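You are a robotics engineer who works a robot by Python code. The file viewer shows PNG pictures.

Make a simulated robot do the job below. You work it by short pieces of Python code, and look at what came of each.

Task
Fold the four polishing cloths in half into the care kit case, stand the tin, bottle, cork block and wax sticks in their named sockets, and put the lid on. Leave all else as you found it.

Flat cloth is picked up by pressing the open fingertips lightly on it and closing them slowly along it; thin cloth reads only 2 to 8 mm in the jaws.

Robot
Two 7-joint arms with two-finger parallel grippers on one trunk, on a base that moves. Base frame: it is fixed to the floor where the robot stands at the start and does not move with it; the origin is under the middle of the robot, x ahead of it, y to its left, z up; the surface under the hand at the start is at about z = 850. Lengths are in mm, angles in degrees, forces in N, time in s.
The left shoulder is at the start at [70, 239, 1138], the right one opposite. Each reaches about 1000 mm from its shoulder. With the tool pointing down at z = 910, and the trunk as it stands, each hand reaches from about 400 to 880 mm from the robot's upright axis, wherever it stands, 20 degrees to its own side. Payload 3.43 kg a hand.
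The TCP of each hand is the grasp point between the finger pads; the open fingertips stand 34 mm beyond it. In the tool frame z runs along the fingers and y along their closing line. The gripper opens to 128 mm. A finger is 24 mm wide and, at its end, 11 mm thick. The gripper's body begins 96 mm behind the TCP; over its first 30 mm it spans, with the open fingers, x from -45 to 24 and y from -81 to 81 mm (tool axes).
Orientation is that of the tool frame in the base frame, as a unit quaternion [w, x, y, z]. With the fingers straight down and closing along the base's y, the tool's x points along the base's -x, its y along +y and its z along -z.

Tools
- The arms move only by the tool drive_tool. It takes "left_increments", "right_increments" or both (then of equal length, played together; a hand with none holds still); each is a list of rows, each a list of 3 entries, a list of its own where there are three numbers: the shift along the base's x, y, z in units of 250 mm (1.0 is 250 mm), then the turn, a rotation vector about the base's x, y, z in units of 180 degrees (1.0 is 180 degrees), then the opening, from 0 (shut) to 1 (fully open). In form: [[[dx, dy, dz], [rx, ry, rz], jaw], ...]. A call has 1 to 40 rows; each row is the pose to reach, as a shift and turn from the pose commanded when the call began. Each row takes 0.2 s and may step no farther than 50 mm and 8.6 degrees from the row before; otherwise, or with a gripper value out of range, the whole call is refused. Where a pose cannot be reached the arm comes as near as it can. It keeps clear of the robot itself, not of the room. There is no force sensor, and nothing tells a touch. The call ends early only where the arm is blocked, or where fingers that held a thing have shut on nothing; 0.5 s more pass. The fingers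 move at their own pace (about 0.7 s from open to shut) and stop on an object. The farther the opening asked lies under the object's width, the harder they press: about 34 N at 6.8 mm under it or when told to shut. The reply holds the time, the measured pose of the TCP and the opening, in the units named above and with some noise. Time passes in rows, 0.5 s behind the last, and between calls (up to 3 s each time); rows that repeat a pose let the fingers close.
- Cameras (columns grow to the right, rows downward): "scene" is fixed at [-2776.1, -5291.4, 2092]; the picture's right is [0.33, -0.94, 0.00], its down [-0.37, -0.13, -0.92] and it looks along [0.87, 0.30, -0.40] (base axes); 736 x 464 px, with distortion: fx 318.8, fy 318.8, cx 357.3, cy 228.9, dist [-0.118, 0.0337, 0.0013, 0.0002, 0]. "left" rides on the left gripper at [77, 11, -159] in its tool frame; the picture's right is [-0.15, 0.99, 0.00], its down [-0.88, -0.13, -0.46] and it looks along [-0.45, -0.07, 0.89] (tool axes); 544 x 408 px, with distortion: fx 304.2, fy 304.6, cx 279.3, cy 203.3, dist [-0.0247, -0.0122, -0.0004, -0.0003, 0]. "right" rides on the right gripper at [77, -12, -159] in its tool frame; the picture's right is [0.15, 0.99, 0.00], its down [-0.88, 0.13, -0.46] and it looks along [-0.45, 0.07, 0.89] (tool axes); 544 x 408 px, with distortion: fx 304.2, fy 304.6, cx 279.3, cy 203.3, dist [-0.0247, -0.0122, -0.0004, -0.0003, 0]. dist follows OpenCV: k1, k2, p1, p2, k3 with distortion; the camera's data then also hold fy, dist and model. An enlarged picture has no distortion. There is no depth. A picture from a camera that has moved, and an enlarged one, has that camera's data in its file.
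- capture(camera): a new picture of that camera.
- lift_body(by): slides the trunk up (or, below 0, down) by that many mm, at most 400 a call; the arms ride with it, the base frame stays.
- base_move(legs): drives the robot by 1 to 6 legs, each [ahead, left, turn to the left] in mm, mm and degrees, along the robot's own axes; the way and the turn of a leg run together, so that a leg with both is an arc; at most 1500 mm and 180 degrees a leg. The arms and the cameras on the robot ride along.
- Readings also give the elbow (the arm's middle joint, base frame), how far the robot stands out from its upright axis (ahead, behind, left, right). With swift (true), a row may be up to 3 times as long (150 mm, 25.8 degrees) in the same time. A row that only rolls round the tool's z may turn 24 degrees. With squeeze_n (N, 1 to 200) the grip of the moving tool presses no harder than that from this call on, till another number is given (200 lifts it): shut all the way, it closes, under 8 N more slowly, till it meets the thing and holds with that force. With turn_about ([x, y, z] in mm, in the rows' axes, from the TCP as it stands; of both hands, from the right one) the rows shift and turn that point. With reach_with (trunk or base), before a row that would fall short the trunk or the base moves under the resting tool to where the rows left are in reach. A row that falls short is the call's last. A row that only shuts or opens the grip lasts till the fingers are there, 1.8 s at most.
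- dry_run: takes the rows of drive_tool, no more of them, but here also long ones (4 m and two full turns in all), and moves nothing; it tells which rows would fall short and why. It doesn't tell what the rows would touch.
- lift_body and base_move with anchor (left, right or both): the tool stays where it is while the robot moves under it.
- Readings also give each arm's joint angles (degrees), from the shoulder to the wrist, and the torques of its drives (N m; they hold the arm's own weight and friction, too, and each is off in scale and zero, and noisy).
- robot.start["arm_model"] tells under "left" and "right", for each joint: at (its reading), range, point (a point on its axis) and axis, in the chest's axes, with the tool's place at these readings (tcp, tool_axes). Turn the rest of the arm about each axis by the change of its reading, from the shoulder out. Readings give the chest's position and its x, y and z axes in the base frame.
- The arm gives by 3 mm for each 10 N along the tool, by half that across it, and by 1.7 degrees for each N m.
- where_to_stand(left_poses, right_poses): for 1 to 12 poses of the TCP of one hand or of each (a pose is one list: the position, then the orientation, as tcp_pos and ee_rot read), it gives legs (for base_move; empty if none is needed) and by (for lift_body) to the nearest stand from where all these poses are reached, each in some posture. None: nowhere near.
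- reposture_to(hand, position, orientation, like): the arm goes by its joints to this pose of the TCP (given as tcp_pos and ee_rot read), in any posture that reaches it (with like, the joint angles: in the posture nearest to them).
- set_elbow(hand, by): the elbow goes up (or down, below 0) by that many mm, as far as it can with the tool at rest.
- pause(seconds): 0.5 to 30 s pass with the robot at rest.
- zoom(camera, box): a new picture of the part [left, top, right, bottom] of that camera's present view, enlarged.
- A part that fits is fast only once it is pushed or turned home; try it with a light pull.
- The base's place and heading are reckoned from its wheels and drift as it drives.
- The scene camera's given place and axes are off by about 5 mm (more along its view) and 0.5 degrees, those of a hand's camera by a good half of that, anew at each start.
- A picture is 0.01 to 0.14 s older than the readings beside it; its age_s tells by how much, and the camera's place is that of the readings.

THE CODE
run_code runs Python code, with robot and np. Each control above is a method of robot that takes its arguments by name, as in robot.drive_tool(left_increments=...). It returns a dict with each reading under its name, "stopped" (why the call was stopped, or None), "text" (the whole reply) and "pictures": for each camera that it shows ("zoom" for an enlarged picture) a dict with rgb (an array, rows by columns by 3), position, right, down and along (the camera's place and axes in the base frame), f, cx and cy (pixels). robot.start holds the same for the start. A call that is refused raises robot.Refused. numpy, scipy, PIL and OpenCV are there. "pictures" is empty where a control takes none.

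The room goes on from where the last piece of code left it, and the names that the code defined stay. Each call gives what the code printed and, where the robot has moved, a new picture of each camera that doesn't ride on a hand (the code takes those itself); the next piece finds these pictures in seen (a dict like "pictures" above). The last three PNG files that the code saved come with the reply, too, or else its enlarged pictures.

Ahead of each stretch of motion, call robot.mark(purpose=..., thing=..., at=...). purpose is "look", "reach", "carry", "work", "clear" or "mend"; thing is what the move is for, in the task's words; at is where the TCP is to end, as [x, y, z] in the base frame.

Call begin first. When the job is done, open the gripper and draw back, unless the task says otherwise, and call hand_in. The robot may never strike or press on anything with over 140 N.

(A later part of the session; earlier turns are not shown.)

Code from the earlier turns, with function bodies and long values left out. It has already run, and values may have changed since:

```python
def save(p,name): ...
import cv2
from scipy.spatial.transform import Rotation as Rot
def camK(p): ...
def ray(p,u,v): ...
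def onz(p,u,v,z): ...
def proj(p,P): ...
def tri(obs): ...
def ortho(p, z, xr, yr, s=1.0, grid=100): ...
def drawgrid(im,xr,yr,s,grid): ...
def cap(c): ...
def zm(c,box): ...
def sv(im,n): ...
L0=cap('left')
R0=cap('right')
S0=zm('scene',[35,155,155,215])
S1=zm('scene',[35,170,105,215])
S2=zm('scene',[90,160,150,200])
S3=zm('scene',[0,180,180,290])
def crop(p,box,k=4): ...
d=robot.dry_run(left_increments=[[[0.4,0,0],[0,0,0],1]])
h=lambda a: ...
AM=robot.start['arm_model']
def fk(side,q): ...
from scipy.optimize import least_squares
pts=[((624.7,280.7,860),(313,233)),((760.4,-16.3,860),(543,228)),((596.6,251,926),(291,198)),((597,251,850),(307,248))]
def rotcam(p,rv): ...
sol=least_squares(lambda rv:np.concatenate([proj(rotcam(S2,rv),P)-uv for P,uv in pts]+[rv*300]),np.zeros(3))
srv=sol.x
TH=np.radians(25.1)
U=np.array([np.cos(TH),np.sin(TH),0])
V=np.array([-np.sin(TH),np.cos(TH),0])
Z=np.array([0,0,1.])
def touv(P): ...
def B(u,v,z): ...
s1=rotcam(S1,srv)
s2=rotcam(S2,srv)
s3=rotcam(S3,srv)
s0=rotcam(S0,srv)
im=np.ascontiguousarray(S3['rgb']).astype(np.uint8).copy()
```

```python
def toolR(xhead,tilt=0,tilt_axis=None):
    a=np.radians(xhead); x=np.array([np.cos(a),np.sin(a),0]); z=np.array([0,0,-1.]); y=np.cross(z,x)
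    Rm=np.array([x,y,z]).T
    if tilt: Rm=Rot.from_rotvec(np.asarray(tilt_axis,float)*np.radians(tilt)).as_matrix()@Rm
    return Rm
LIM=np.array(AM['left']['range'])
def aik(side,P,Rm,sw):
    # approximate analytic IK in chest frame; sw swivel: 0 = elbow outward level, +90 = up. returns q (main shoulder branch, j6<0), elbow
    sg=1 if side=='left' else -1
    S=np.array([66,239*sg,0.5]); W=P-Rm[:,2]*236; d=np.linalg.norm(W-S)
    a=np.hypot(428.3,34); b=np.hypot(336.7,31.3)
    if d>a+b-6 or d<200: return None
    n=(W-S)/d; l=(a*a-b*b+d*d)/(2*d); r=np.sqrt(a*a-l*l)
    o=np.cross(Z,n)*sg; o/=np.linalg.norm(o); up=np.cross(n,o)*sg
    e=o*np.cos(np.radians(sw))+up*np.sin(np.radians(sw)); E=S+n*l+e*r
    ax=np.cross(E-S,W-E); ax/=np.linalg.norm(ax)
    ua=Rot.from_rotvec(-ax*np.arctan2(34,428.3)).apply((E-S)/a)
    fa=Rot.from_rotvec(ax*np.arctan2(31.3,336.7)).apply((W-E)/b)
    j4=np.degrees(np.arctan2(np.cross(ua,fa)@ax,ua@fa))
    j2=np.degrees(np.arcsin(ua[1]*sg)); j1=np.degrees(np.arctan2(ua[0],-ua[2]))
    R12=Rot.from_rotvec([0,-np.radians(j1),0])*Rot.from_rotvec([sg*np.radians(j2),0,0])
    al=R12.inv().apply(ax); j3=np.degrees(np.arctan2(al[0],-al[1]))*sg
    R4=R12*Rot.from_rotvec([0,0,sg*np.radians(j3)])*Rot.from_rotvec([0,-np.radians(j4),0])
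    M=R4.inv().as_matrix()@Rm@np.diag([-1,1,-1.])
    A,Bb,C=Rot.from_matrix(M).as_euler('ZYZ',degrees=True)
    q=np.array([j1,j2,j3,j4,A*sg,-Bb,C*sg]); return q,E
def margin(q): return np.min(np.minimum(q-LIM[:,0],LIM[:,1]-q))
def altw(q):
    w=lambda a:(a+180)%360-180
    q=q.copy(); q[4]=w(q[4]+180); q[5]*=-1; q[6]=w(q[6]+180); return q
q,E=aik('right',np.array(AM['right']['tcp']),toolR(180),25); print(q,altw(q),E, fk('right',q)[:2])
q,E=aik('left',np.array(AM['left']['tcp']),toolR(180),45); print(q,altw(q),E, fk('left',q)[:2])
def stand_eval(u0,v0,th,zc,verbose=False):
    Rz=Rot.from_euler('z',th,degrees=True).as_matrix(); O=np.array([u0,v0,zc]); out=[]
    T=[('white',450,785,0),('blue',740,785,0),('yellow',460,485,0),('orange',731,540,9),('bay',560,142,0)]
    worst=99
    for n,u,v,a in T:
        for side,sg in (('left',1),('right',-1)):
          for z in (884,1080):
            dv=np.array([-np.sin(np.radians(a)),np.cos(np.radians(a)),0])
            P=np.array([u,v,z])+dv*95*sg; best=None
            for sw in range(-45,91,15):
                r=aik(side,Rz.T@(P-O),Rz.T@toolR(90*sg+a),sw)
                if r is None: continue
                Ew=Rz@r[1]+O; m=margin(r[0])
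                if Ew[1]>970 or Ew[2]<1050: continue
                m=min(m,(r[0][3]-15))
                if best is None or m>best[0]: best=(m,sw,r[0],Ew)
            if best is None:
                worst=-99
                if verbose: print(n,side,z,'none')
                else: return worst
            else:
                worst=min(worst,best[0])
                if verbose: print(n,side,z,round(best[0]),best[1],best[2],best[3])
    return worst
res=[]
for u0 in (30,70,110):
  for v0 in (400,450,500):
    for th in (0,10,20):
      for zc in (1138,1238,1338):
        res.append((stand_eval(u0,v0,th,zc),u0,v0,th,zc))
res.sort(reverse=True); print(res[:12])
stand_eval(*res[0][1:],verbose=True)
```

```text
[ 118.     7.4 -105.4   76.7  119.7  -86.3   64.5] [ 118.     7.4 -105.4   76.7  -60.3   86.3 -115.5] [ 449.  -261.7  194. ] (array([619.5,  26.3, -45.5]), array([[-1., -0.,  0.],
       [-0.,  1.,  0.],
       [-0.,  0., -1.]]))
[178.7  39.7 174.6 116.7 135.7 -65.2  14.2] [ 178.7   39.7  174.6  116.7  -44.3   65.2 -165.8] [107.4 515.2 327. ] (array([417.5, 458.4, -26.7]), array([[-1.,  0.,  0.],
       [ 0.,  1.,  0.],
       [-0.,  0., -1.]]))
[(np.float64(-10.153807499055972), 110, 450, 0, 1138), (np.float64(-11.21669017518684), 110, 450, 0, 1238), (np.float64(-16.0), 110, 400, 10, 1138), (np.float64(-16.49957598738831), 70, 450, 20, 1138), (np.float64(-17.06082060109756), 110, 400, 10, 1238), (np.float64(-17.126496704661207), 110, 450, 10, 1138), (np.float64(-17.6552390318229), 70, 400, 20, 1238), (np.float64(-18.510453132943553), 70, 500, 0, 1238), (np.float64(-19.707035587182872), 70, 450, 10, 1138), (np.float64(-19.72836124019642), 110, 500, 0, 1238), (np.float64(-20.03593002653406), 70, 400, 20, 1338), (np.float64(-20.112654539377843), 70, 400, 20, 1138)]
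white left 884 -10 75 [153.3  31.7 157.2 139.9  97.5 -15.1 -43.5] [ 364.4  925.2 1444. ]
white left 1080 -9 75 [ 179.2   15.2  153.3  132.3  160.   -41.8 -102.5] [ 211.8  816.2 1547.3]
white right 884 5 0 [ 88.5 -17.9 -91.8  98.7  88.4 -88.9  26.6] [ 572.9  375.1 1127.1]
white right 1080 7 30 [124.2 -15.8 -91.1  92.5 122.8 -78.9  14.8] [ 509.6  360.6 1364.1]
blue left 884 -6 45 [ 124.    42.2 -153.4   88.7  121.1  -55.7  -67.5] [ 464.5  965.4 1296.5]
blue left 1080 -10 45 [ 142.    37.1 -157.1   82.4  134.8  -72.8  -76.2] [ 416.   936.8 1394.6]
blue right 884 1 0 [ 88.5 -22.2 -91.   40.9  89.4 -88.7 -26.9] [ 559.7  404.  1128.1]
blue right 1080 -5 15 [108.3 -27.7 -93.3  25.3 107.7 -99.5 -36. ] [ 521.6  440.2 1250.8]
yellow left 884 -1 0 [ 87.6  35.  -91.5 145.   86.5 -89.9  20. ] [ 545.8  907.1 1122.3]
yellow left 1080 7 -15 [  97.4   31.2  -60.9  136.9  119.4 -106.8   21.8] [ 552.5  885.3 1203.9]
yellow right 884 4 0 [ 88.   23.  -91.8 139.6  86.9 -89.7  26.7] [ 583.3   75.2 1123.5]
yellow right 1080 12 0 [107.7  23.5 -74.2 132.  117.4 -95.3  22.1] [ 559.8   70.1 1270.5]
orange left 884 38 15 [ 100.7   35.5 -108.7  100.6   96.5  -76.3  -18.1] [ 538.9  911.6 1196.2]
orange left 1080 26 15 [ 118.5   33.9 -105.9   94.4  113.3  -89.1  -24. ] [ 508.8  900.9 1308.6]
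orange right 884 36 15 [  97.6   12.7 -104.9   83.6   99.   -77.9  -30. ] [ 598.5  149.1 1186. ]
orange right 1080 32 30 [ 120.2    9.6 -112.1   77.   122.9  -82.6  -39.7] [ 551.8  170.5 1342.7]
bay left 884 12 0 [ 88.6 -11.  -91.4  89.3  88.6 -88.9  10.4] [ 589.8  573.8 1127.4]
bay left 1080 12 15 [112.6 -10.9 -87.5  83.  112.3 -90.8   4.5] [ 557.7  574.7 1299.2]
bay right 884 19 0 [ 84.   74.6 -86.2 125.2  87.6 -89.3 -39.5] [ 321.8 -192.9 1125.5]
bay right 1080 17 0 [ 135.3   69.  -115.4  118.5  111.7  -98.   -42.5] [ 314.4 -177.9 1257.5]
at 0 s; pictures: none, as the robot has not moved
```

```python
def stand_eval(T,u0,v0,th,zc,verbose=False,sws=(0,15,30)):
    Rz=Rot.from_euler('z',th,degrees=True).as_matrix(); O=np.array([u0,v0,zc]); worst=99
    for n,u,v,a,z,tilt in T:
        for side,sg in (('left',1),('right',-1)):
            dv=np.array([-np.sin(np.radians(a)),np.cos(np.radians(a)),0])
            P=np.array([u,v,z])+dv*95*sg; ms=[]
            for sw in sws:
                r=aik(side,Rz.T@(P-O),Rz.T@toolR(90*sg+a,tilt,[0,-1,0]),sw)
                if r is None: ms.append(-99); continue
                Ew=Rz@r[1]+O; m=min(margin(r[0]),r[0][3]-20,(1010-Ew[1])/3,(Ew[2]-1020)/3); ms.append(m)
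                if verbose and sw==sws[1]: print(n,side,z,round(m),sw,r[0],Ew)
            worst=min(worst,np.median(ms))
            if worst<-50 and not verbose: return worst
    return worst
cl=lambda n,u,v,a:[(n,u,v,a,884,0),(n,u,v,a,1080,0)]
BAY=[('bay',620,142,0,1080,0),('bay',510,142,0,900,25)]
sets={'A':cl('yellow',460,485,0)+cl('orange',731,540,9)+BAY,'white':cl('white',450,785,0),'blue':cl('blue',740,785,0),'wb':cl('white',450,785,0)+cl('blue',740,785,0)}
for k,T in sets.items():
    res=[]
    for u0 in (-150,-100,-50,0,50,100):
      for v0 in (300,350,400,450,500):
        for th in (-10,0,10,20,30):
          for zc in (1138,1238):
            res.append((round(float(stand_eval(T,u0,v0,th,zc)),1),u0,v0,th,zc))
    res.sort(reverse=True); print(k,res[:14])
    stand_eval(T,*res[0][1:],verbose=True)
```

```text
A [(12.6, 0, 400, 0, 1238), (9.2, 0, 500, -10, 1238), (8.0, 0, 400, 0, 1138), (6.5, 50, 450, 0, 1238), (6.4, 0, 450, 0, 1238), (5.8, 50, 500, -10, 1238), (4.9, 50, 400, 0, 1238), (4.6, 0, 350, 10, 1238), (4.4, 50, 500, -10, 1138), (3.9, 0, 450, 0, 1138), (3.2, 0, 300, 10, 1238), (2.8, 50, 450, -10, 1238), (2.6, 50, 350, 0, 1238), (1.6, 50, 300, 0, 1238)]
yellow left 884 18 15 [  91.3   40.7 -113.1  125.6   77.5  -71.5   -3.3] [ 411.1  894.8 1233.3]
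yellow right 884 29 15 [  91.2   16.  -111.1  115.3   81.9  -70.8   10.4] [ 486.5   73.1 1235. ]
yellow left 1080 17 15 [ 115.4   42.2 -108.   127.4  104.7  -78.7   -9.2] [ 376.9  902.5 1374.4]
yellow right 1080 27 15 [108.6  18.7 -98.6 116.9 104.8 -80.    5.6] [ 462.3   55.7 1366.7]
orange left 884 40 15 [  88.6   29.7 -107.4   71.5   94.7  -72.5  -39.7] [ 453.8  822.9 1219. ]
orange right 884 16 15 [  85.4   -6.8 -107.5   37.   100.9  -76.2  -55.8] [ 485.3  244.  1194.4]
orange left 1080 30 15 [ 105.9   30.4 -107.4   73.3  105.8  -85.4  -40.8] [ 439.8  827.8 1334.6]
orange right 1080 18 15 [ 100.3   -5.1 -101.6   40.3  106.1  -89.9  -54.7] [ 484.   232.4 1307.7]
bay left 1080 15 15 [102.8  -8.5 -98.5  62.7 106.  -86.8 -20.2] [ 475.4  542.5 1326.2]
bay right 1080 31 15 [ 114.7   49.8 -115.7   94.5  105.2  -82.7  -49.8] [ 344.7 -146.2 1350.6]
bay left 900 15 15 [  90.2   -8.2 -109.9  100.5   62.6  -80.1   25.5] [ 485.4  546.1 1228.7]
bay right 900 13 15 [  90.3   69.1 -114.3  131.4   48.3  -63.3  -15.4] [ 248.1 -227.9 1225.5]
white [(27.2, -150, 400, 30, 1238), (25.5, -100, 350, 30, 1238), (24.9, -150, 350, 30, 1238), (22.8, -100, 300, 30, 1238), (22.7, -50, 350, 30, 1238), (22.4, -50, 300, 30, 1238), (21.6, -50, 300, 30, 1138), (21.4, -50, 350, 30, 1138), (20.6, -100, 350, 30, 1138), (20.2, -150, 450, 30, 1238), (20.1, 0, 300, 30, 1238), (19.9, -100, 400, 30, 1238), (19.8, 0, 300, 30, 1138), (19.8, -150, 400, 20, 1238)]
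white left 884 33 15 [  87.    12.6 -106.8   53.2   98.3  -74.3  -80.1] [ 124.1  905.3 1206.7]
white right 884 38 15 [  89.3   15.  -108.1   77.7   93.3  -71.9    2.3] [ 431.7  368.3 1222.6]
white left 1080 27 15 [ 102.2   13.7 -104.1   55.4  106.1  -87.8  -80.1] [ 113.1  908.3 1320.3]
white right 1080 30 15 [ 104.9   16.3 -102.7   79.4  105.6  -84.6    0.8] [ 424.3  353.6 1339.3]
blue [(23.6, 50, 500, 20, 1238), (22.6, 100, 450, 30, 1238), (22.1, 100, 500, 30, 1238), (21.3, 100, 400, 20, 1238), (19.6, 50, 450, 20, 1238), (19.3, 100, 400, 20, 1138), (18.1, 100, 500, 30, 1138), (17.6, 100, 450, 20, 1238), (17.6, 50, 500, 20, 1138), (15.8, 100, 450, 20, 1138), (15.5, 100, 450, 30, 1138), (13.6, 100, 400, 30, 1238), (12.1, 100, 350, 20, 1238), (11.7, 50, 450, 20, 1138)]
blue left 884 25 15 [  86.3   10.  -106.6   45.4   99.6  -75.2  -75.4] [ 415.9  932.8 1201. ]
blue right 884 35 15 [  88.2   11.7 -107.5   64.7   96.2  -73.1  -17.6] [ 612.4  391.5 1214.7]
blue left 1080 24 15 [ 101.3   11.3 -104.1   48.   106.1  -88.8  -74.8] [ 407.1  939.2 1314.2]
blue right 1080 29 15 [ 103.4   13.  -103.    66.6  105.9  -86.3  -18.3] [ 605.6  380.  1329.4]
wb [(-1.9, 100, 350, 20, 1238), (-1.9, 100, 350, 20, 1138), (-11.8, 100, 400, 30, 1238), (-13.2, 50, 400, 20, 1238), (-16.8, 100, 400, 20, 1238), (-16.8, 100, 400, 20, 1138), (-18.9, 100, 400, 10, 1138), (-19.9, 100, 400, 10, 1238), (-24.9, 100, 450, 30, 1138), (-25.0, 100, 450, 30, 1238), (-25.9, 50, 450, 20, 1238), (-25.9, 50, 450, 20, 1138), (-30.2, 50, 450, 10, 1238), (-30.4, 100, 450, 20, 1138)]
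white left 884 -3 15 [  92.5   63.  -112.8  113.4   82.6  -70.7  -58.6] [ 163.8 1018.6 1235. ]
white right 884 11 15 [  90.2  -12.  -108.8   89.7   90.3  -71.2   31.6] [ 590.1  402.  1228.6]
white left 1080 2 15 [ 128.3   61.  -127.4  115.1  104.8  -80.2  -63.2] [ 139.1 1003.4 1365.3]
white right 1080 14 15 [105.6  -9.3 -94.2  91.3 105.3 -83.1  29.1] [ 586.7  382.4 1348.2]
blue left 884 27 15 [  86.2   23.5 -105.8   47.4   99.3  -75.   -86.8] [ 412.3  867.5 1202.5]
blue right 884 12 15 [  85.5  -10.9 -107.8   38.4  100.7  -76.   -21.2] [ 592.5  395.3 1195.6]
blue left 1080 26 15 [ 102.4   24.4 -106.9   49.9  106.1  -88.6  -86.4] [ 402.   871.3 1315.8]
blue right 1080 14 15 [ 100.6   -9.2 -100.7   41.6  106.1  -89.7  -20.2] [ 595.6  384.3 1308.9]
at 0 s; pictures: none, as the robot has not moved
```

```python
ST=dict(robot.start)
def upd(r):
    global ST
    for k,v in r.items():
        if k not in('pictures','text','stopped'): ST[k]=v
    if r.get('stopped'): print('STOPPED:',r['stopped'])
    return r
def q2R(q): return Rot.from_quat([q[1],q[2],q[3],q[0]]).as_matrix()
def R2q(Rm): x=Rot.from_matrix(Rm).as_quat(); return [float(x[3]),float(x[0]),float(x[1]),float(x[2])]
def meas(s): return np.array(ST[s+'_tcp_pos'],float), q2R(ST[s+'_ee_rot'])
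def fl(a): return [float(x) for x in a]
def show():
    print('t',ST['time'],'base',ST['robot x, y, heading'],'chest',ST['chest position'],'out',ST['stands out'])
    for s in('left','right'):
        P,Rm=meas(s); print(s,'uvz',touv(P),'xhead',round(np.degrees(np.arctan2(Rm[1,0],Rm[0,0])-TH),1),'tooldown',touv(Rm[:,2])*57.3,'w',ST[s+'_grip_width'],'q',np.array(ST[s+'_joint angles']),'elb',touv(ST[s+'_elbow']))
robot.mark(purpose='reach',thing='yellow polishing cloth',at=fl(B(460,580,1130)))
r=upd(robot.lift_body(by=100)); show()
ch=np.array(ST['chest position'])
q,E=aik('left',np.array([460,180,1130])-ch,toolR(90),15); print(q)
r=upd(robot.reposture_to(hand='left',position=[460,180,1130],orientation=R2q(toolR(90)),like=fl(q))); print(r['text']); show()
c=robot.capture(camera='left'); print(c.keys()); L1=c['pictures']['left']; sv(L1['rgb'],'a.png')
```

```text
t 1.9 base [0.8, -0.5, -0.2] chest [4.8, 2.4, 1238.2] out [680.0, 300.0, 700.0, 340.0]
left uvz [ 582.7  239.2 1201.8] xhead 154.9 tooldown [ -0.2  -0.1 -57.3] w 127.9 q [ -3.8 119.8  14.1 117.  120.7 -84.5  30.4] elb [ 362.5  500.5 1456. ]
right uvz [ 582.1 -234.4 1183.7] xhead 154.9 tooldown [ -0.3  -0.1 -57.3] w 127.9 q [ 108.7    8.3  -90.4   77.   -72.5   96.4 -110.5] elb [ 316.9 -445.5 1376. ]
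[ 121.    41.9 -106.3  125.9  111.6  -81.2  -11. ]
time: 8.9
left_tcp_pos: [460.0, 180.2, 1129.9]
left_ee_rot: [0.001, 0.707, 0.707, -0.001]
left_grip_width: 127.9
left_joint angles: [120.7, 42.1, -105.2, 126.6, 111.5, -81.8, -10.0]
left_joint torques: [20.6, -4.71, 8.51, -2.33, 0.08, -0.03, 0.07]
left_elbow: [366.0, 504.0, 1404.0]
right_tcp_pos: [626.1, 34.6, 1184.5]
right_ee_rot: [-0.001, 0.0, 1.0, -0.001]
right_grip_width: 127.9
right_joint angles: [109.1, 8.2, -90.7, 77.0, -72.2, 96.1, -110.4]
right_joint torques: [27.75, 1.7, 10.85, 0.32, 0.28, -0.01, -0.35]
right_elbow: [475.0, -268.0, 1378.0]
trunk travel left (down, up): [-719.0, 221.0]
robot x, y, heading: [0.8, -0.5, -0.2]
stands out: [680.0, 300.0, 580.0, 340.0]
chest position: [5.3, 1.3, 1237.8]
chest axes: [[1.0, 0.0, -0.0043], [0.0, 1.0, -0.001], [0.0043, 0.001, 1.0]]
t 8.9 base [0.8, -0.5, -0.2] chest [5.3, 1.3, 1237.8] out [680.0, 300.0, 580.0, 340.0]
left uvz [ 493.   -31.9 1129.9] xhead 64.9 tooldown [ -0.1  -0.1 -57.3] w 127.9 q [ 120.7   42.1 -105.2  126.6  111.5  -81.8  -10. ] elb [ 545.2  301.1 1404. ]
right uvz [ 581.7 -234.3 1184.5] xhead 154.9 tooldown [ -0.2  -0.1 -57.3] w 127.9 q [ 109.1    8.2  -90.7   77.   -72.2   96.1 -110.4] elb [ 316.5 -444.2 1378. ]
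dict_keys(['stopped', 'text', 'taken', 'pictures'])
at 9 s; pictures: scene, a.png
```

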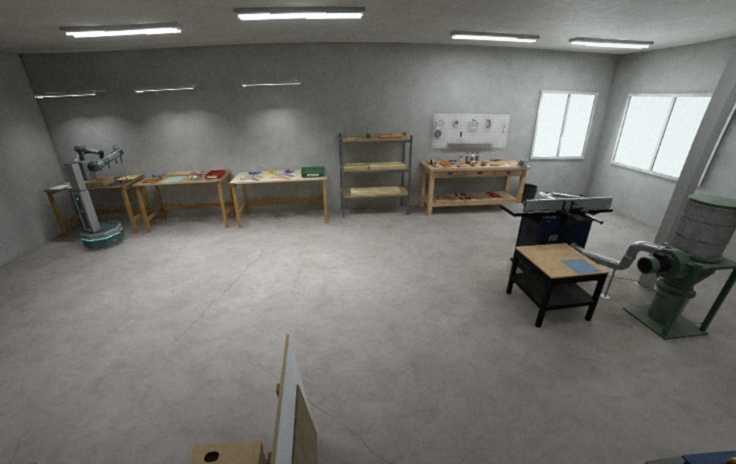

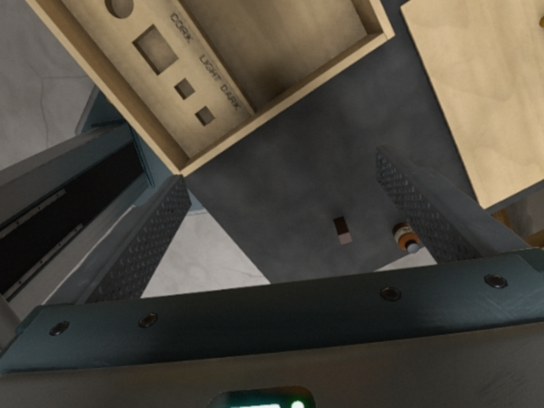

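```python
from scipy.interpolate import CubicHermiteSpline, PchipInterpolator
CMD={s:[*meas(s),1.0] for s in('left','right')}
CMD['left'][0]=np.array([460,180,1130.]);CMD['left'][1]=toolR(90)
def traj(s,keys,ns):
    # keys: list of (P,R,jaw_mm or None); ns rows per segment; smooth through the keys, at rest at both ends
    P0,R0_,j0=CMD[s]; Ps=[P0];Rv=[np.zeros(3)];J=[j0]; lastR=R0_
    for P,Rm,j in keys:
        Ps.append(Ps[-1] if P is None else np.asarray(P,float)); lastR=lastR if Rm is None else Rm
        Rv.append(Rot.from_matrix(lastR@R0_.T).as_rotvec()); J.append(J[-1] if j is None else j/128)
    t=np.r_[0,np.cumsum(ns)]; Y=np.c_[np.array([touv(p) for p in Ps]),np.array(Rv)]
    if len(t)>2: D=PchipInterpolator(t,Y).derivative()(t)
    else: D=np.zeros_like(Y)
    D[0]=0.45*(Y[1]-Y[0])/(t[1]-t[0]); D[-1]=0.3*(Y[-1]-Y[-2])/(t[-1]-t[-2])
    tt=np.arange(1,t[-1]+1); Yt=CubicHermiteSpline(t,Y,D)(tt); Jt=np.interp(tt,t,J)
    return [(B(*y[:3]),Rot.from_rotvec(y[3:]).as_matrix()@R0_,float(j)) for y,j in zip(Yt,Jt)]
def rows(s,tr):
    P0,R0_,_=CMD[s]
    return [[fl((P-P0)/250),fl(Rot.from_matrix(Rm@R0_.T).as_rotvec()/np.pi),float(np.clip(j,0,1))] for P,Rm,j in tr]
def steps(s,tr):
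    P,Rm,_=CMD[s]; a=b=0
    for P2,R2,_ in tr:
        a=max(a,np.linalg.norm(P2-P)); b=max(b,np.degrees(Rot.from_matrix(R2@Rm.T).magnitude())); P,Rm=P2,R2
    return round(a,1),round(b,1)
def run(left=None,right=None,dry=False,**kw):
    a={}; T={s:t for s,t in(('left',left),('right',right)) if t is not None}
    for s,t in T.items(): a[s+'_increments']=rows(s,t)
    if dry:
        print({s:(len(t),steps(s,t)) for s,t in T.items()}); d=robot.dry_run(**a); print(d['text']); return d
    r=upd(robot.drive_tool(**a,**kw))
    for s,t in T.items():
        CMD[s]=[t[-1][0].copy(),t[-1][1].copy(),t[-1][2]]
        P,Rm=meas(s); print(s,'err',touv(P-CMD[s][0]),np.degrees(Rot.from_matrix(Rm@CMD[s][1].T).as_rotvec()),'w',ST[s+'_grip_width'])
    return r
tr=traj('right',[([460,-10,1130],toolR(90),50)],[15]); tl=traj('left',[(None,None,50)],[15])
run(tl,tr,dry=True)
Z1a=zm('left',[80,0,300,165]); sv(Z1a['rgb'],'a.png')
Z1b=zm('left',[300,170,460,290]); sv(Z1b['rgb'],'b.png')
sv(zm('scene',[60,140,150,200])['rgb'],'c.png')
```

```text
{'left': (15, (np.float64(0.0), 0)), 'right': (15, (np.float64(15.8), np.float64(7.9)))}
every row is in reach
at 9 s; pictures: scene, a.png, b.png, c.png
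```

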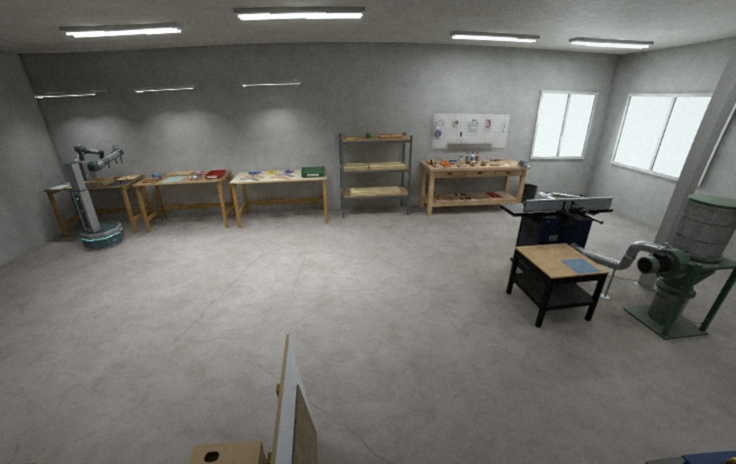

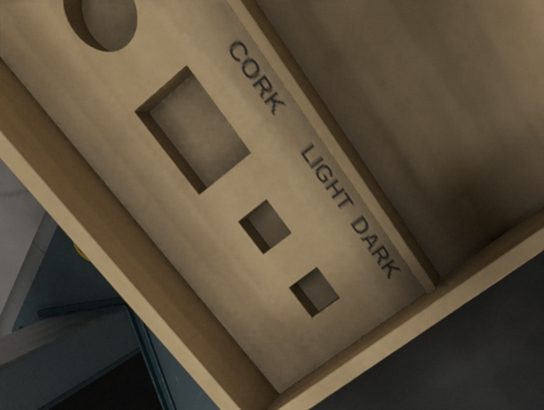

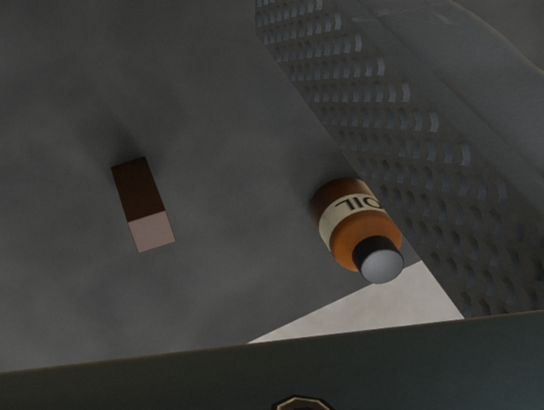

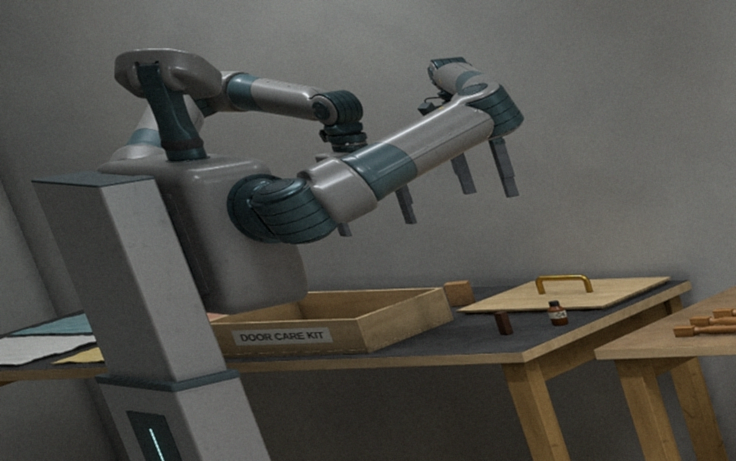

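```python
run(tl,tr); show()
R1=cap('right'); L1b=cap('left'); sv(R1['rgb'],'a.png'); sv(L1b['rgb'],'b.png')
sv(zm('scene',[70,140,140,190])['rgb'],'c.png')
```

```text
left err [-0.1 -0.2  0.3] [-0.2  0.1  0. ] w 49.9
right err [-1.2  0.   1.4] [-0.2 -0.2  0.3] w 49.9
t 13.1 base [0.8, -0.5, -0.2] chest [4.8, 1.0, 1238.0] out [540.0, 300.0, 580.0, 410.0]
left uvz [ 492.8  -32.3 1130.3] xhead 64.9 tooldown [ -0.2  -0.2 -57.3] w 49.9 q [ 120.5   42.2 -105.   126.5  111.6  -81.9  -10.2] elb [ 545.3  301.1 1403. ]
right uvz [ 411.1 -204.2 1131.4] xhead 65.2 tooldown [  0.1  -0.2 -57.3] w 49.9 q [ 117.6   18.4 -100.1  116.5  -67.    78.3    3. ] elb [ 254.3 -499.  1426. ]
at 13 s; pictures: scene, a.png, b.png, c.png
```

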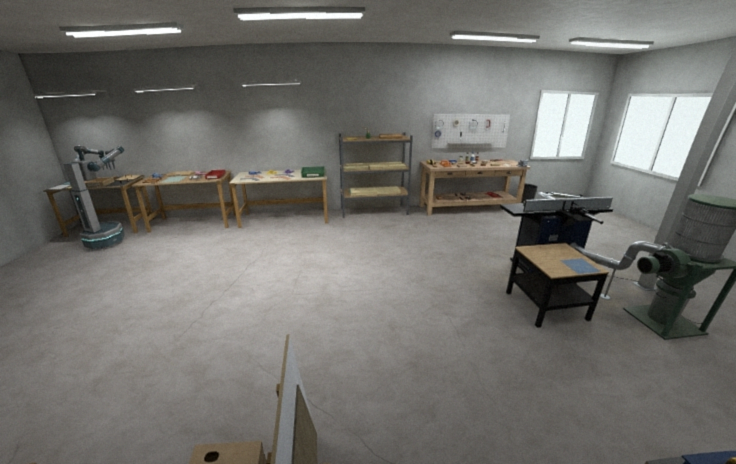

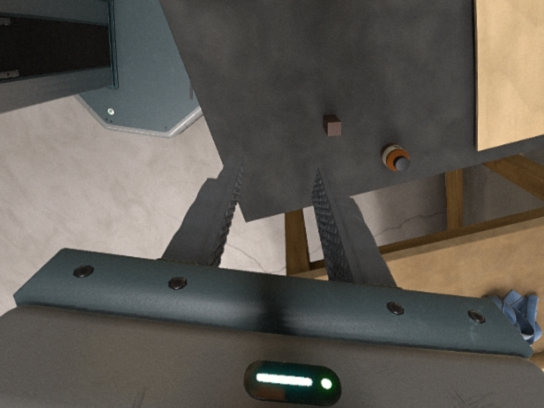

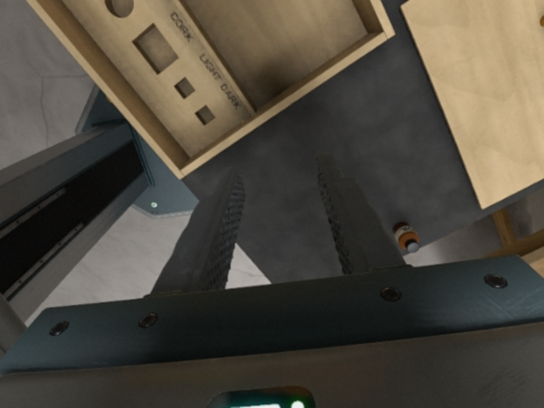

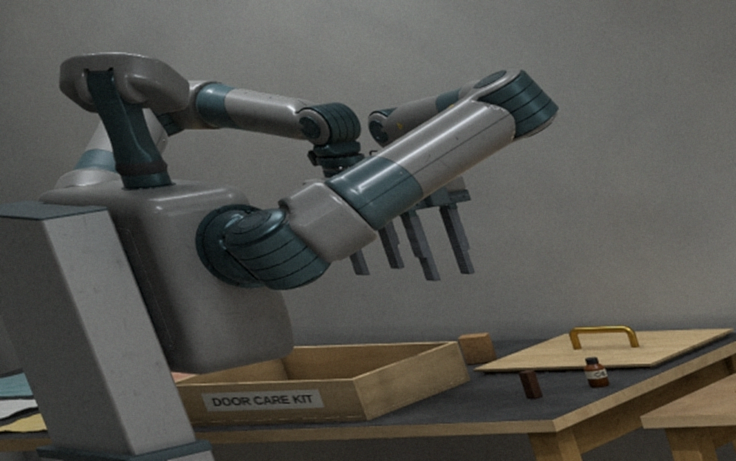

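```python
Z1r=zm('right',[300,100,420,190])
def leg_to(u,v,th):
    x,y,hd=ST['robot x, y, heading']; T=B(u,v,0); d=np.array([T[0]-x,T[1]-y]); turn=np.degrees(TH)+th-hd
    a=np.radians(hd+turn/2); loc=np.array([np.cos(a)*d[0]+np.sin(a)*d[1],-np.sin(a)*d[0]+np.cos(a)*d[1]])
    hh=np.radians(turn/2); k=hh/np.sin(hh) if abs(hh)>1e-6 else 1
    return fl([loc[0]*k,loc[1]*k,turn])
def resync():
    for s in('left','right'): CMD[s][0],CMD[s][1]=meas(s)
lg=leg_to(0,400,0); print(lg)
robot.mark(purpose='reach',thing='yellow polishing cloth',at=fl(B(460,580,1130)))
r=upd(robot.base_move(legs=[lg])); show(); resync()
L2=cap('left');R2=cap('right'); sv(L2['rgb'],'a.png'); sv(R2['rgb'],'b.png')
def orthoB(p,z,ur,vr,s=1.0,grid=50):
    us=np.arange(ur[1],ur[0],-1/s); vs=np.arange(vr[1],vr[0],-1/s)
    Uu,Vv=np.meshgrid(us,vs,indexing='ij')
    uv=proj(p,Uu[...,None]*U+Vv[...,None]*V+z*Z).astype(np.float32)
    im=cv2.remap(np.asarray(p['rgb']).astype(np.uint8),uv[...,0],uv[...,1],cv2.INTER_CUBIC)
    return drawgrid(im,ur,vr,s,grid) if grid else im
sv(np.hstack([orthoB(L2,851,(250,950),(300,750),1.2),orthoB(R2,851,(250,950),(100,550),1.2)]),'c.png')
```

```text
[-88.99255609523776, 394.14547222666806, 25.3]
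t 16.1 base [-173.2, 372.1, 25.1] chest [-168.5, 375.1, 1238.0] out [540.0, 300.0, 580.0, 410.0]
left uvz [ 460.8  591.9 1130. ] xhead 90.3 tooldown [ -0.   -0.2 -57.3] w 49.9 q [ 120.5   42.2 -105.   126.6  111.5  -81.9  -10.1] elb [ 365.4  914.4 1403. ]
right uvz [ 460.8  401.4 1131.6] xhead 90.1 tooldown [  0.1  -0.2 -57.3] w 49.9 q [ 117.6   18.4 -100.1  116.4  -66.9   78.3    3.4] elb [ 445.2   66.4 1426. ]
at 16 s; pictures: scene, a.png, b.png, c.png
```

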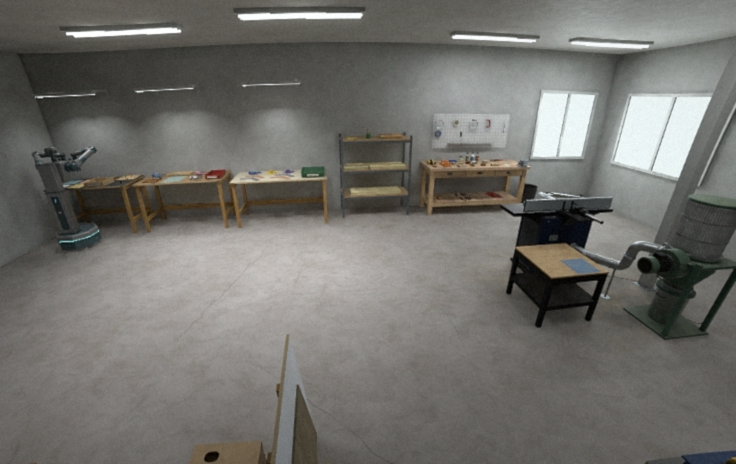

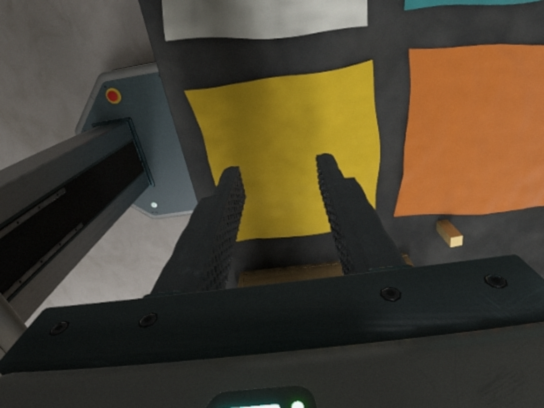

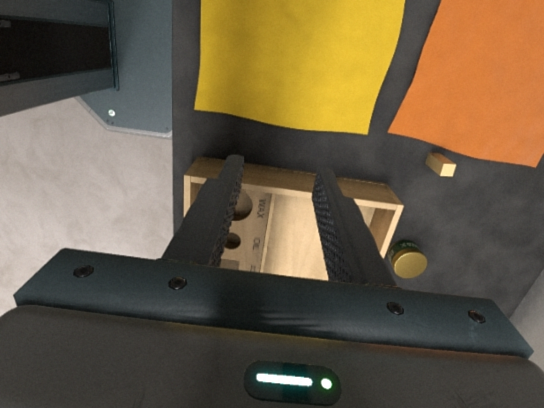

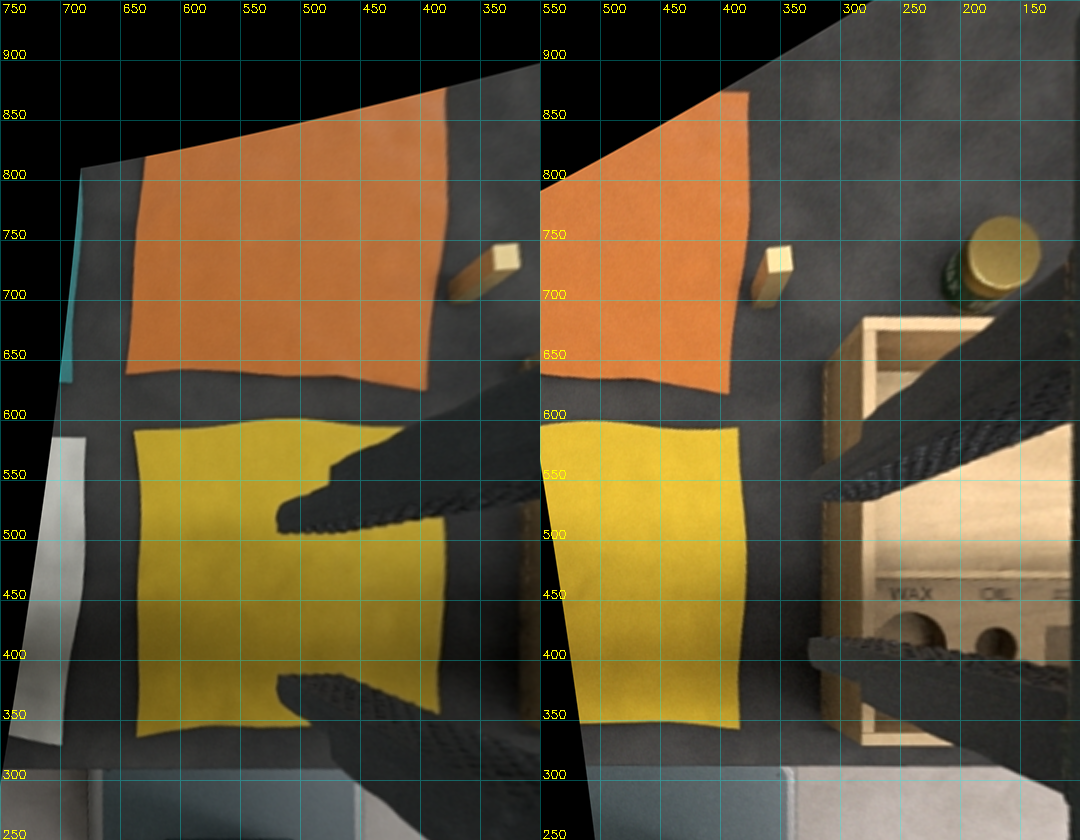

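```python
def subpix(p,u,v,w=4):
    g=cv2.cvtColor(np.asarray(p['rgb']).astype(np.uint8),cv2.COLOR_RGB2GRAY)
    c=cv2.cornerSubPix(g,np.array([[[u,v]]],np.float32),(w,w),(-1,-1),(3,40,0.01)); return float(c[0,0,0]),float(c[0,0,1])
for a,b in [((394,216),(388,132))]:
    X,e=tri([(L2,*subpix(L2,*a)),(R2,*subpix(R2,*b))]); print(touv(X),e)
Z2r=zm('right',[380,130,480,290]); Z2l=zm('left',[400,190,490,260])
def clothmask(im,col):
    hsv=cv2.cvtColor(cv2.GaussianBlur(im,(0,0),1),cv2.COLOR_RGB2HSV).astype(int); H,S_,Vv=hsv[...,0],hsv[...,1],hsv[...,2]
    if col=='yellow': m=(H>=19)&(H<=34)&(S_>130)&(Vv>70)
    if col=='orange': m=(H>=5)&(H<=16)&(S_>120)&(Vv>80)
    if col=='blue': m=(H>=80)&(H<=105)&(S_>80)&(Vv>70)
    if col=='white': m=(S_<40)&(Vv>100)
    return m
def outline(p,col,uc,vc,z=851):
    ur=(uc-170,uc+170); vr=(vc-170,vc+170); im=orthoB(p,z,ur,vr,2,0); m=clothmask(im,col).astype(np.uint8)
    n,lab,st,_=cv2.connectedComponentsWithStats(m); m=lab==(1+np.argmax(st[1:,4]))
    for dv in(120,95,50,0,-50,-95,-120):
        k=np.where(m[:,int((vr[1]-vc-dv)*2)])[0]
        if len(k): a,b=ur[1]-k.max()/2,ur[1]-k.min()/2; print('v',vc+dv,'u',a,b,'mid',(a+b)/2,'len',b-a)
    for du in(-110,0,110):
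        k=np.where(m[int((ur[1]-uc-du)*2)])[0]
        if len(k): a,b=vr[1]-k.max()/2,vr[1]-k.min()/2; print('u',uc+du,'v',a,b,'mid',(a+b)/2,'len',b-a)
outline(L2,'yellow',469,510); print(); outline(R2,'yellow',469,510)
robot.mark(purpose='reach',thing='yellow polishing cloth',at=fl(B(467,603,884)))
RB=toolR(90+25.1)
tl=traj('left',[(B(467,603,908),RB,44)],[9]); tr=traj('right',[(B(470,413,908),RB,44)],[9])
run(tl,tr); show()
L3=cap('left');R3=cap('right'); sv(L3['rgb'],'a.png'); sv(R3['rgb'],'b.png')
sv(np.hstack([orthoB(L3,851,(300,650),(450,750),1.6),orthoB(R3,851,(300,650),(250,550),1.6)]),'c.png')
```

```text
[625.8 391.6 844.4] [array([-0.8, -0.1]), array([0.8, 0.2])]
v 630 u 337.0 593.0 mid 465.0 len 256.0
v 605 u 341.5 593.5 mid 467.5 len 252.0
v 560 u 345.5 597.0 mid 471.25 len 251.5
v 510 u 344.0 602.5 mid 473.25 len 258.5
v 460 u 385.5 598.0 mid 491.75 len 212.5
v 415 u 367.0 515.5 mid 441.25 len 148.5
v 390 u 357.5 519.5 mid 438.5 len 162.0
u 359 v 384.0 635.0 mid 509.5 len 251.0
u 469 v 379.0 635.5 mid 507.25 len 256.5
u 579 v 437.5 638.0 mid 537.75 len 200.5

v 510 u 347.0 600.5 mid 473.75 len 253.5
v 460 u 348.0 596.5 mid 472.25 len 248.5
v 415 u 345.5 593.5 mid 469.5 len 248.0
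v 390 u 342.5 594.5 mid 468.5 len 252.0
u 359 v 383.5 519.0 mid 451.25 len 135.5
u 469 v 378.0 535.0 mid 456.5 len 157.0
u 579 v 384.0 552.5 mid 468.25 len 168.5
left err [ 0.1 -0.8 -0.2] [-0.1 -0.2  0.2] w 43.9
right err [ 0.3 -1.1 -0.5] [ 0.1  0.1 -0. ] w 43.9
t 18.8 base [-173.2, 372.0, 25.1] chest [-167.5, 374.5, 1238.8] out [560.0, 300.0, 580.0, 380.0]
left uvz [467.1 602.2 907.8] xhead 90.2 tooldown [  0.1  -0.2 -57.3] w 43.9 q [  98.7   41.1 -118.2  127.7   80.8  -68.1   -3.2] elb [ 409.8  910.1 1275. ]
right uvz [470.3 411.9 907.5] xhead 90.0 tooldown [ -0.1   0.1 -57.3] w 43.9 q [  98.3   13.  -115.2  115.4  -92.8   65.4   11.5] elb [ 494.8  103.9 1286. ]
at 19 s; pictures: scene, a.png, b.png, c.png
```

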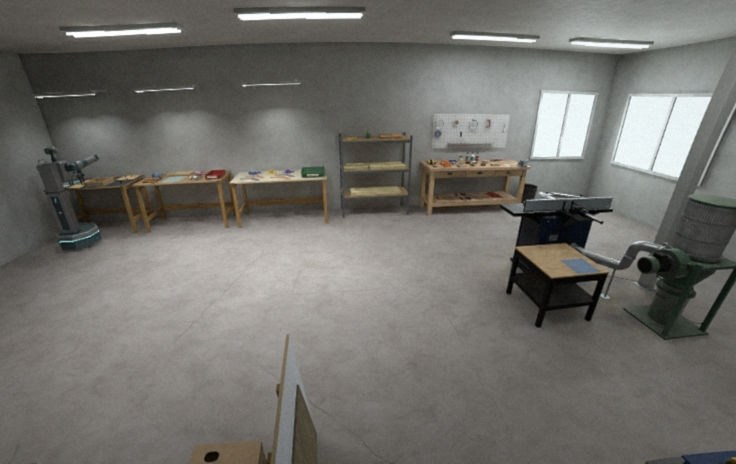

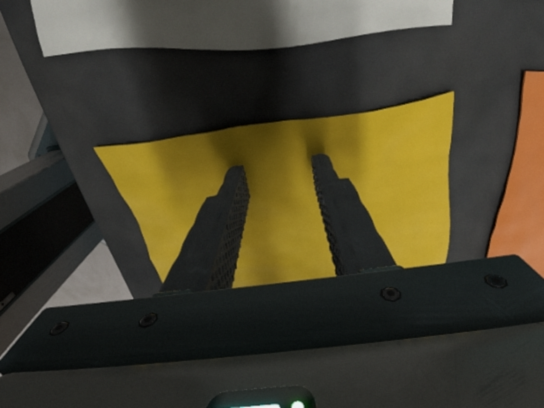

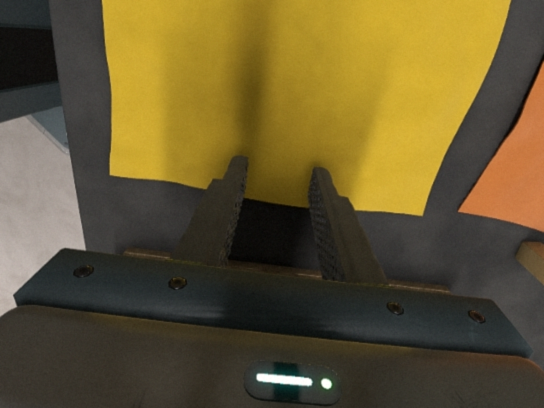

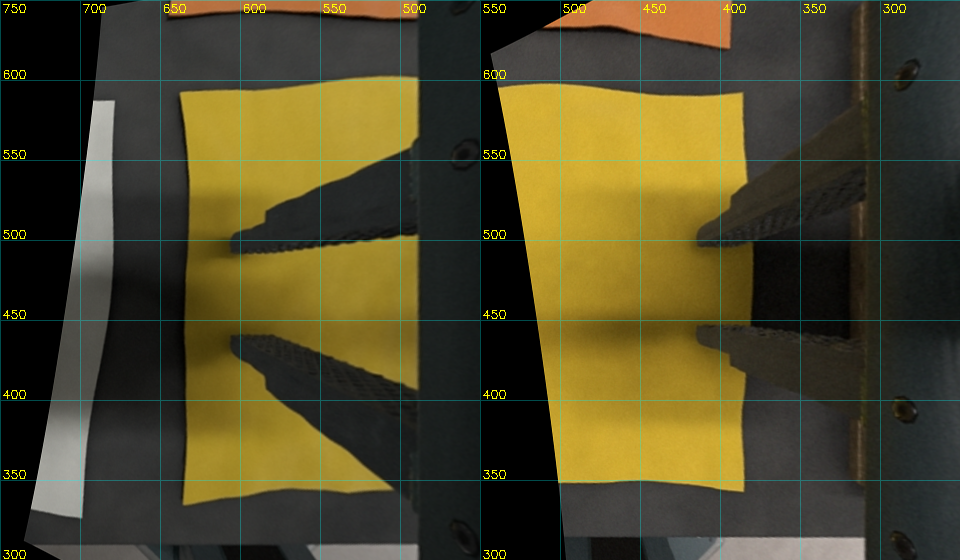

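```python
for pa,a,pb,b in [(L2,(185,91),L3,(94,147)),(L2,(373,60),L3,(454,92)),(R2,(195,110),R3,(110,176)),(R2,(368,134),R3,(423,215)),(R2,(388,132),R3,(458,212)),(L2,(367,26),L3,(452,25)),(L2,(165,41),L3,(44,57)),(L2,(409,49),L3,(525,71))]:
    X,e=tri([(pa,*subpix(pa,*a)),(pb,*subpix(pb,*b))]); print(touv(X),e)
print(ST['left_joint torques'],ST['right_joint torques'])
za=zm('left',[200,120,360,240]); sv(za['rgb'],'a.png')
zb=zm('right',[200,120,360,240]); sv(zb['rgb'],'b.png')
for s,z_ in(('left',za),('right',zb)):
    P,Rm=meas(s)
    print(s,[proj(z_,P+Rm@np.array([12,y,34])) for y in(-33,-22,22,33)])
```

```text
[337.6 636.9 855.4] [array([-0., -0.]), array([-0.,  0.])]
[589.1 639.3 857.3] [array([-0. ,  0.1]), array([ 0.1, -0.2])]
[341.9 383.9 848.4] [array([-0.2, -0.3]), array([0.5, 0.5])]
[594.9 384.4 847.1] [array([-0.1,  0.1]), array([ 0.2, -0.1])]
[623.9 392.  845.7] [array([-0.1,  0.1]), array([ 0.1, -0.1])]
[583.8 678.7 858. ] [array([-0. ,  0.1]), array([ 0. , -0.2])]
[332.  698.4 858.9] [array([0. , 0.1]), array([-0.1, -0.1])]
[636.9 645.8 856. ] [array([-0. ,  0.1]), array([ 0.1, -0.2])]
[22.13, -1.45, 8.4, 2.06, 0.04, -0.08, -0.01] [25.1, 0.76, 9.9, 2.41, 0.21, -0.06, -0.36]
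left [array([ 92.5, 160.5]), array([147. , 152.7]), array([369. , 120.9]), array([425.5, 112.8])]
right [array([107.8, 111.4]), array([164.3, 119.4]), array([386.3, 150.8]), array([440.8, 158.5])]
at 19 s; pictures: a.png, b.png
```

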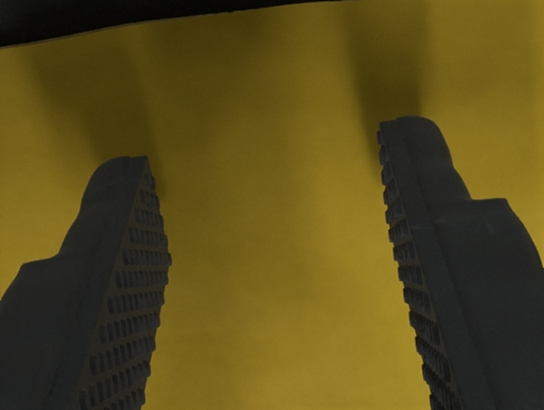

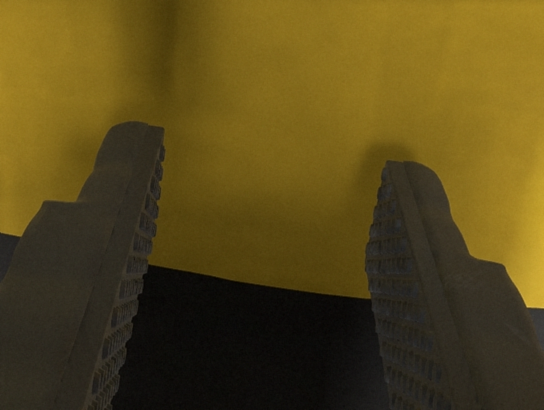

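```python
def tq(): return {s:np.array(ST[s+'_joint torques']) for s in('left','right')}
def force(s,t0):
    q=ST[s+'_joint angles']; P,Rm,pts,ax=fk(s,q); Jv=np.cross(ax,P-pts)/1000
    dt=np.array(ST[s+'_joint torques'])-t0[s]; F=np.linalg.lstsq(Jv,-dt,rcond=None)[0]; return F
t0=tq()
tl=traj('left',[(B(467,603.5,884),RB,44)],[4]); tr=traj('right',[(B(469.5,414,884),RB,44)],[4])
run(tl,tr); show(); print(tq(),force('left',t0),force('right',t0))
za=zm('left',[200,120,360,240]); sv(za['rgb'],'a.png')
zb=zm('right',[200,120,360,240]); sv(zb['rgb'],'b.png')
```

```text
left err [ 1.1 -0.7  1.9] [-0.  -0.3  0.2] w 43.9
right err [-0.3 -1.3  1.8] [ 0.2  0.  -0. ] w 43.9
t 20.1 base [-173.1, 372.1, 25.1] chest [-168.1, 374.2, 1239.0] out [560.0, 300.0, 580.0, 380.0]
left uvz [468.1 602.8 885.9] xhead 90.2 tooldown [  0.2  -0.1 -57.3] w 43.9 q [  96.1   40.7 -119.   126.4   78.   -67.1   -3. ] elb [ 413.1  907.5 1260. ]
right uvz [469.2 412.7 885.8] xhead 90.0 tooldown [  0.    0.2 -57.3] w 43.9 q [  96.1   12.4 -116.4  114.5  -95.4   64.6   12.2] elb [ 496.5  107.5 1270. ]
{'left': array([20.6, -2. ,  7.5,  1.9,  0.2,  0. , -0. ]), 'right': array([22.3,  0. ,  8.1,  3.4,  0.3, -0.1, -0.3])} [-0.   1.   4.1] [ 2.  -0.1  5.3]
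at 20 s; pictures: scene, a.png, b.png
```

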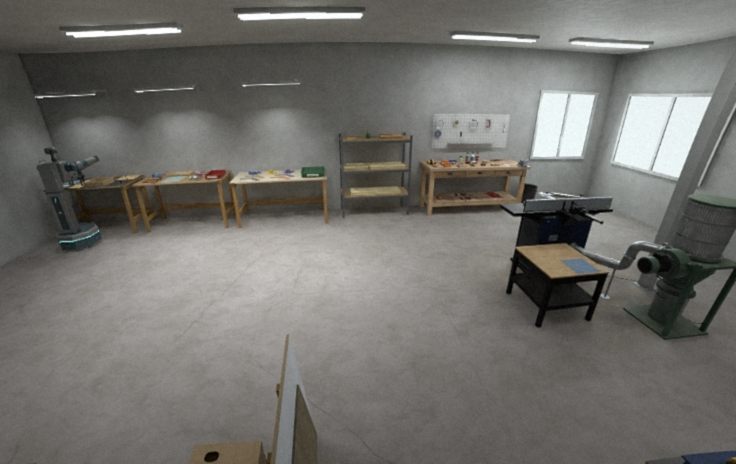

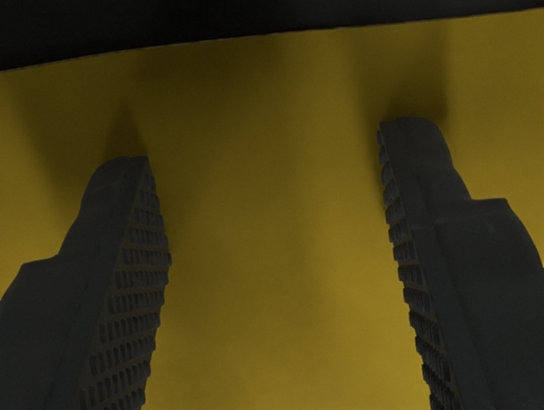

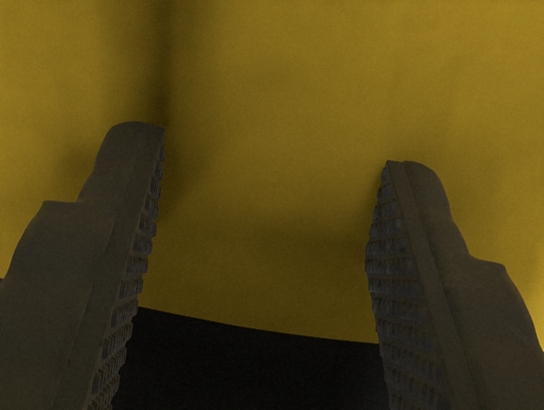

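```python
robot.mark(purpose='work',thing='yellow polishing cloth',at=fl(B(467,603.5,884)))
tl=traj('left',[(None,None,0),(None,None,0)],[9,1]); tr=traj('right',[(None,None,0),(None,None,0)],[9,1])
run(tl,tr); print(force('left',t0),force('right',t0))
L4=cap('left');R4=cap('right'); sv(np.hstack([L4['rgb'],R4['rgb']]),'a.png')
sv(np.hstack([orthoB(L4,852,(300,650),(450,750),1.6),orthoB(R4,852,(300,650),(250,550),1.6)]),'c.png')
sv(np.hstack([zm('left',[200,100,360,220])['rgb'],zm('right',[200,100,360,220])['rgb']]),'b.png')
```

```text
left err [ 0.7 -1.   1.9] [-0.   0.  -0.4] w 0.0
right err [ 0.2 -1.1  1.7] [-0.1 -0.1  0.2] w 0.0
[0.8 0.8 3.1] [ 0.9 -1.7  5.4]
at 24 s; pictures: scene, a.png, c.png, b.png
```

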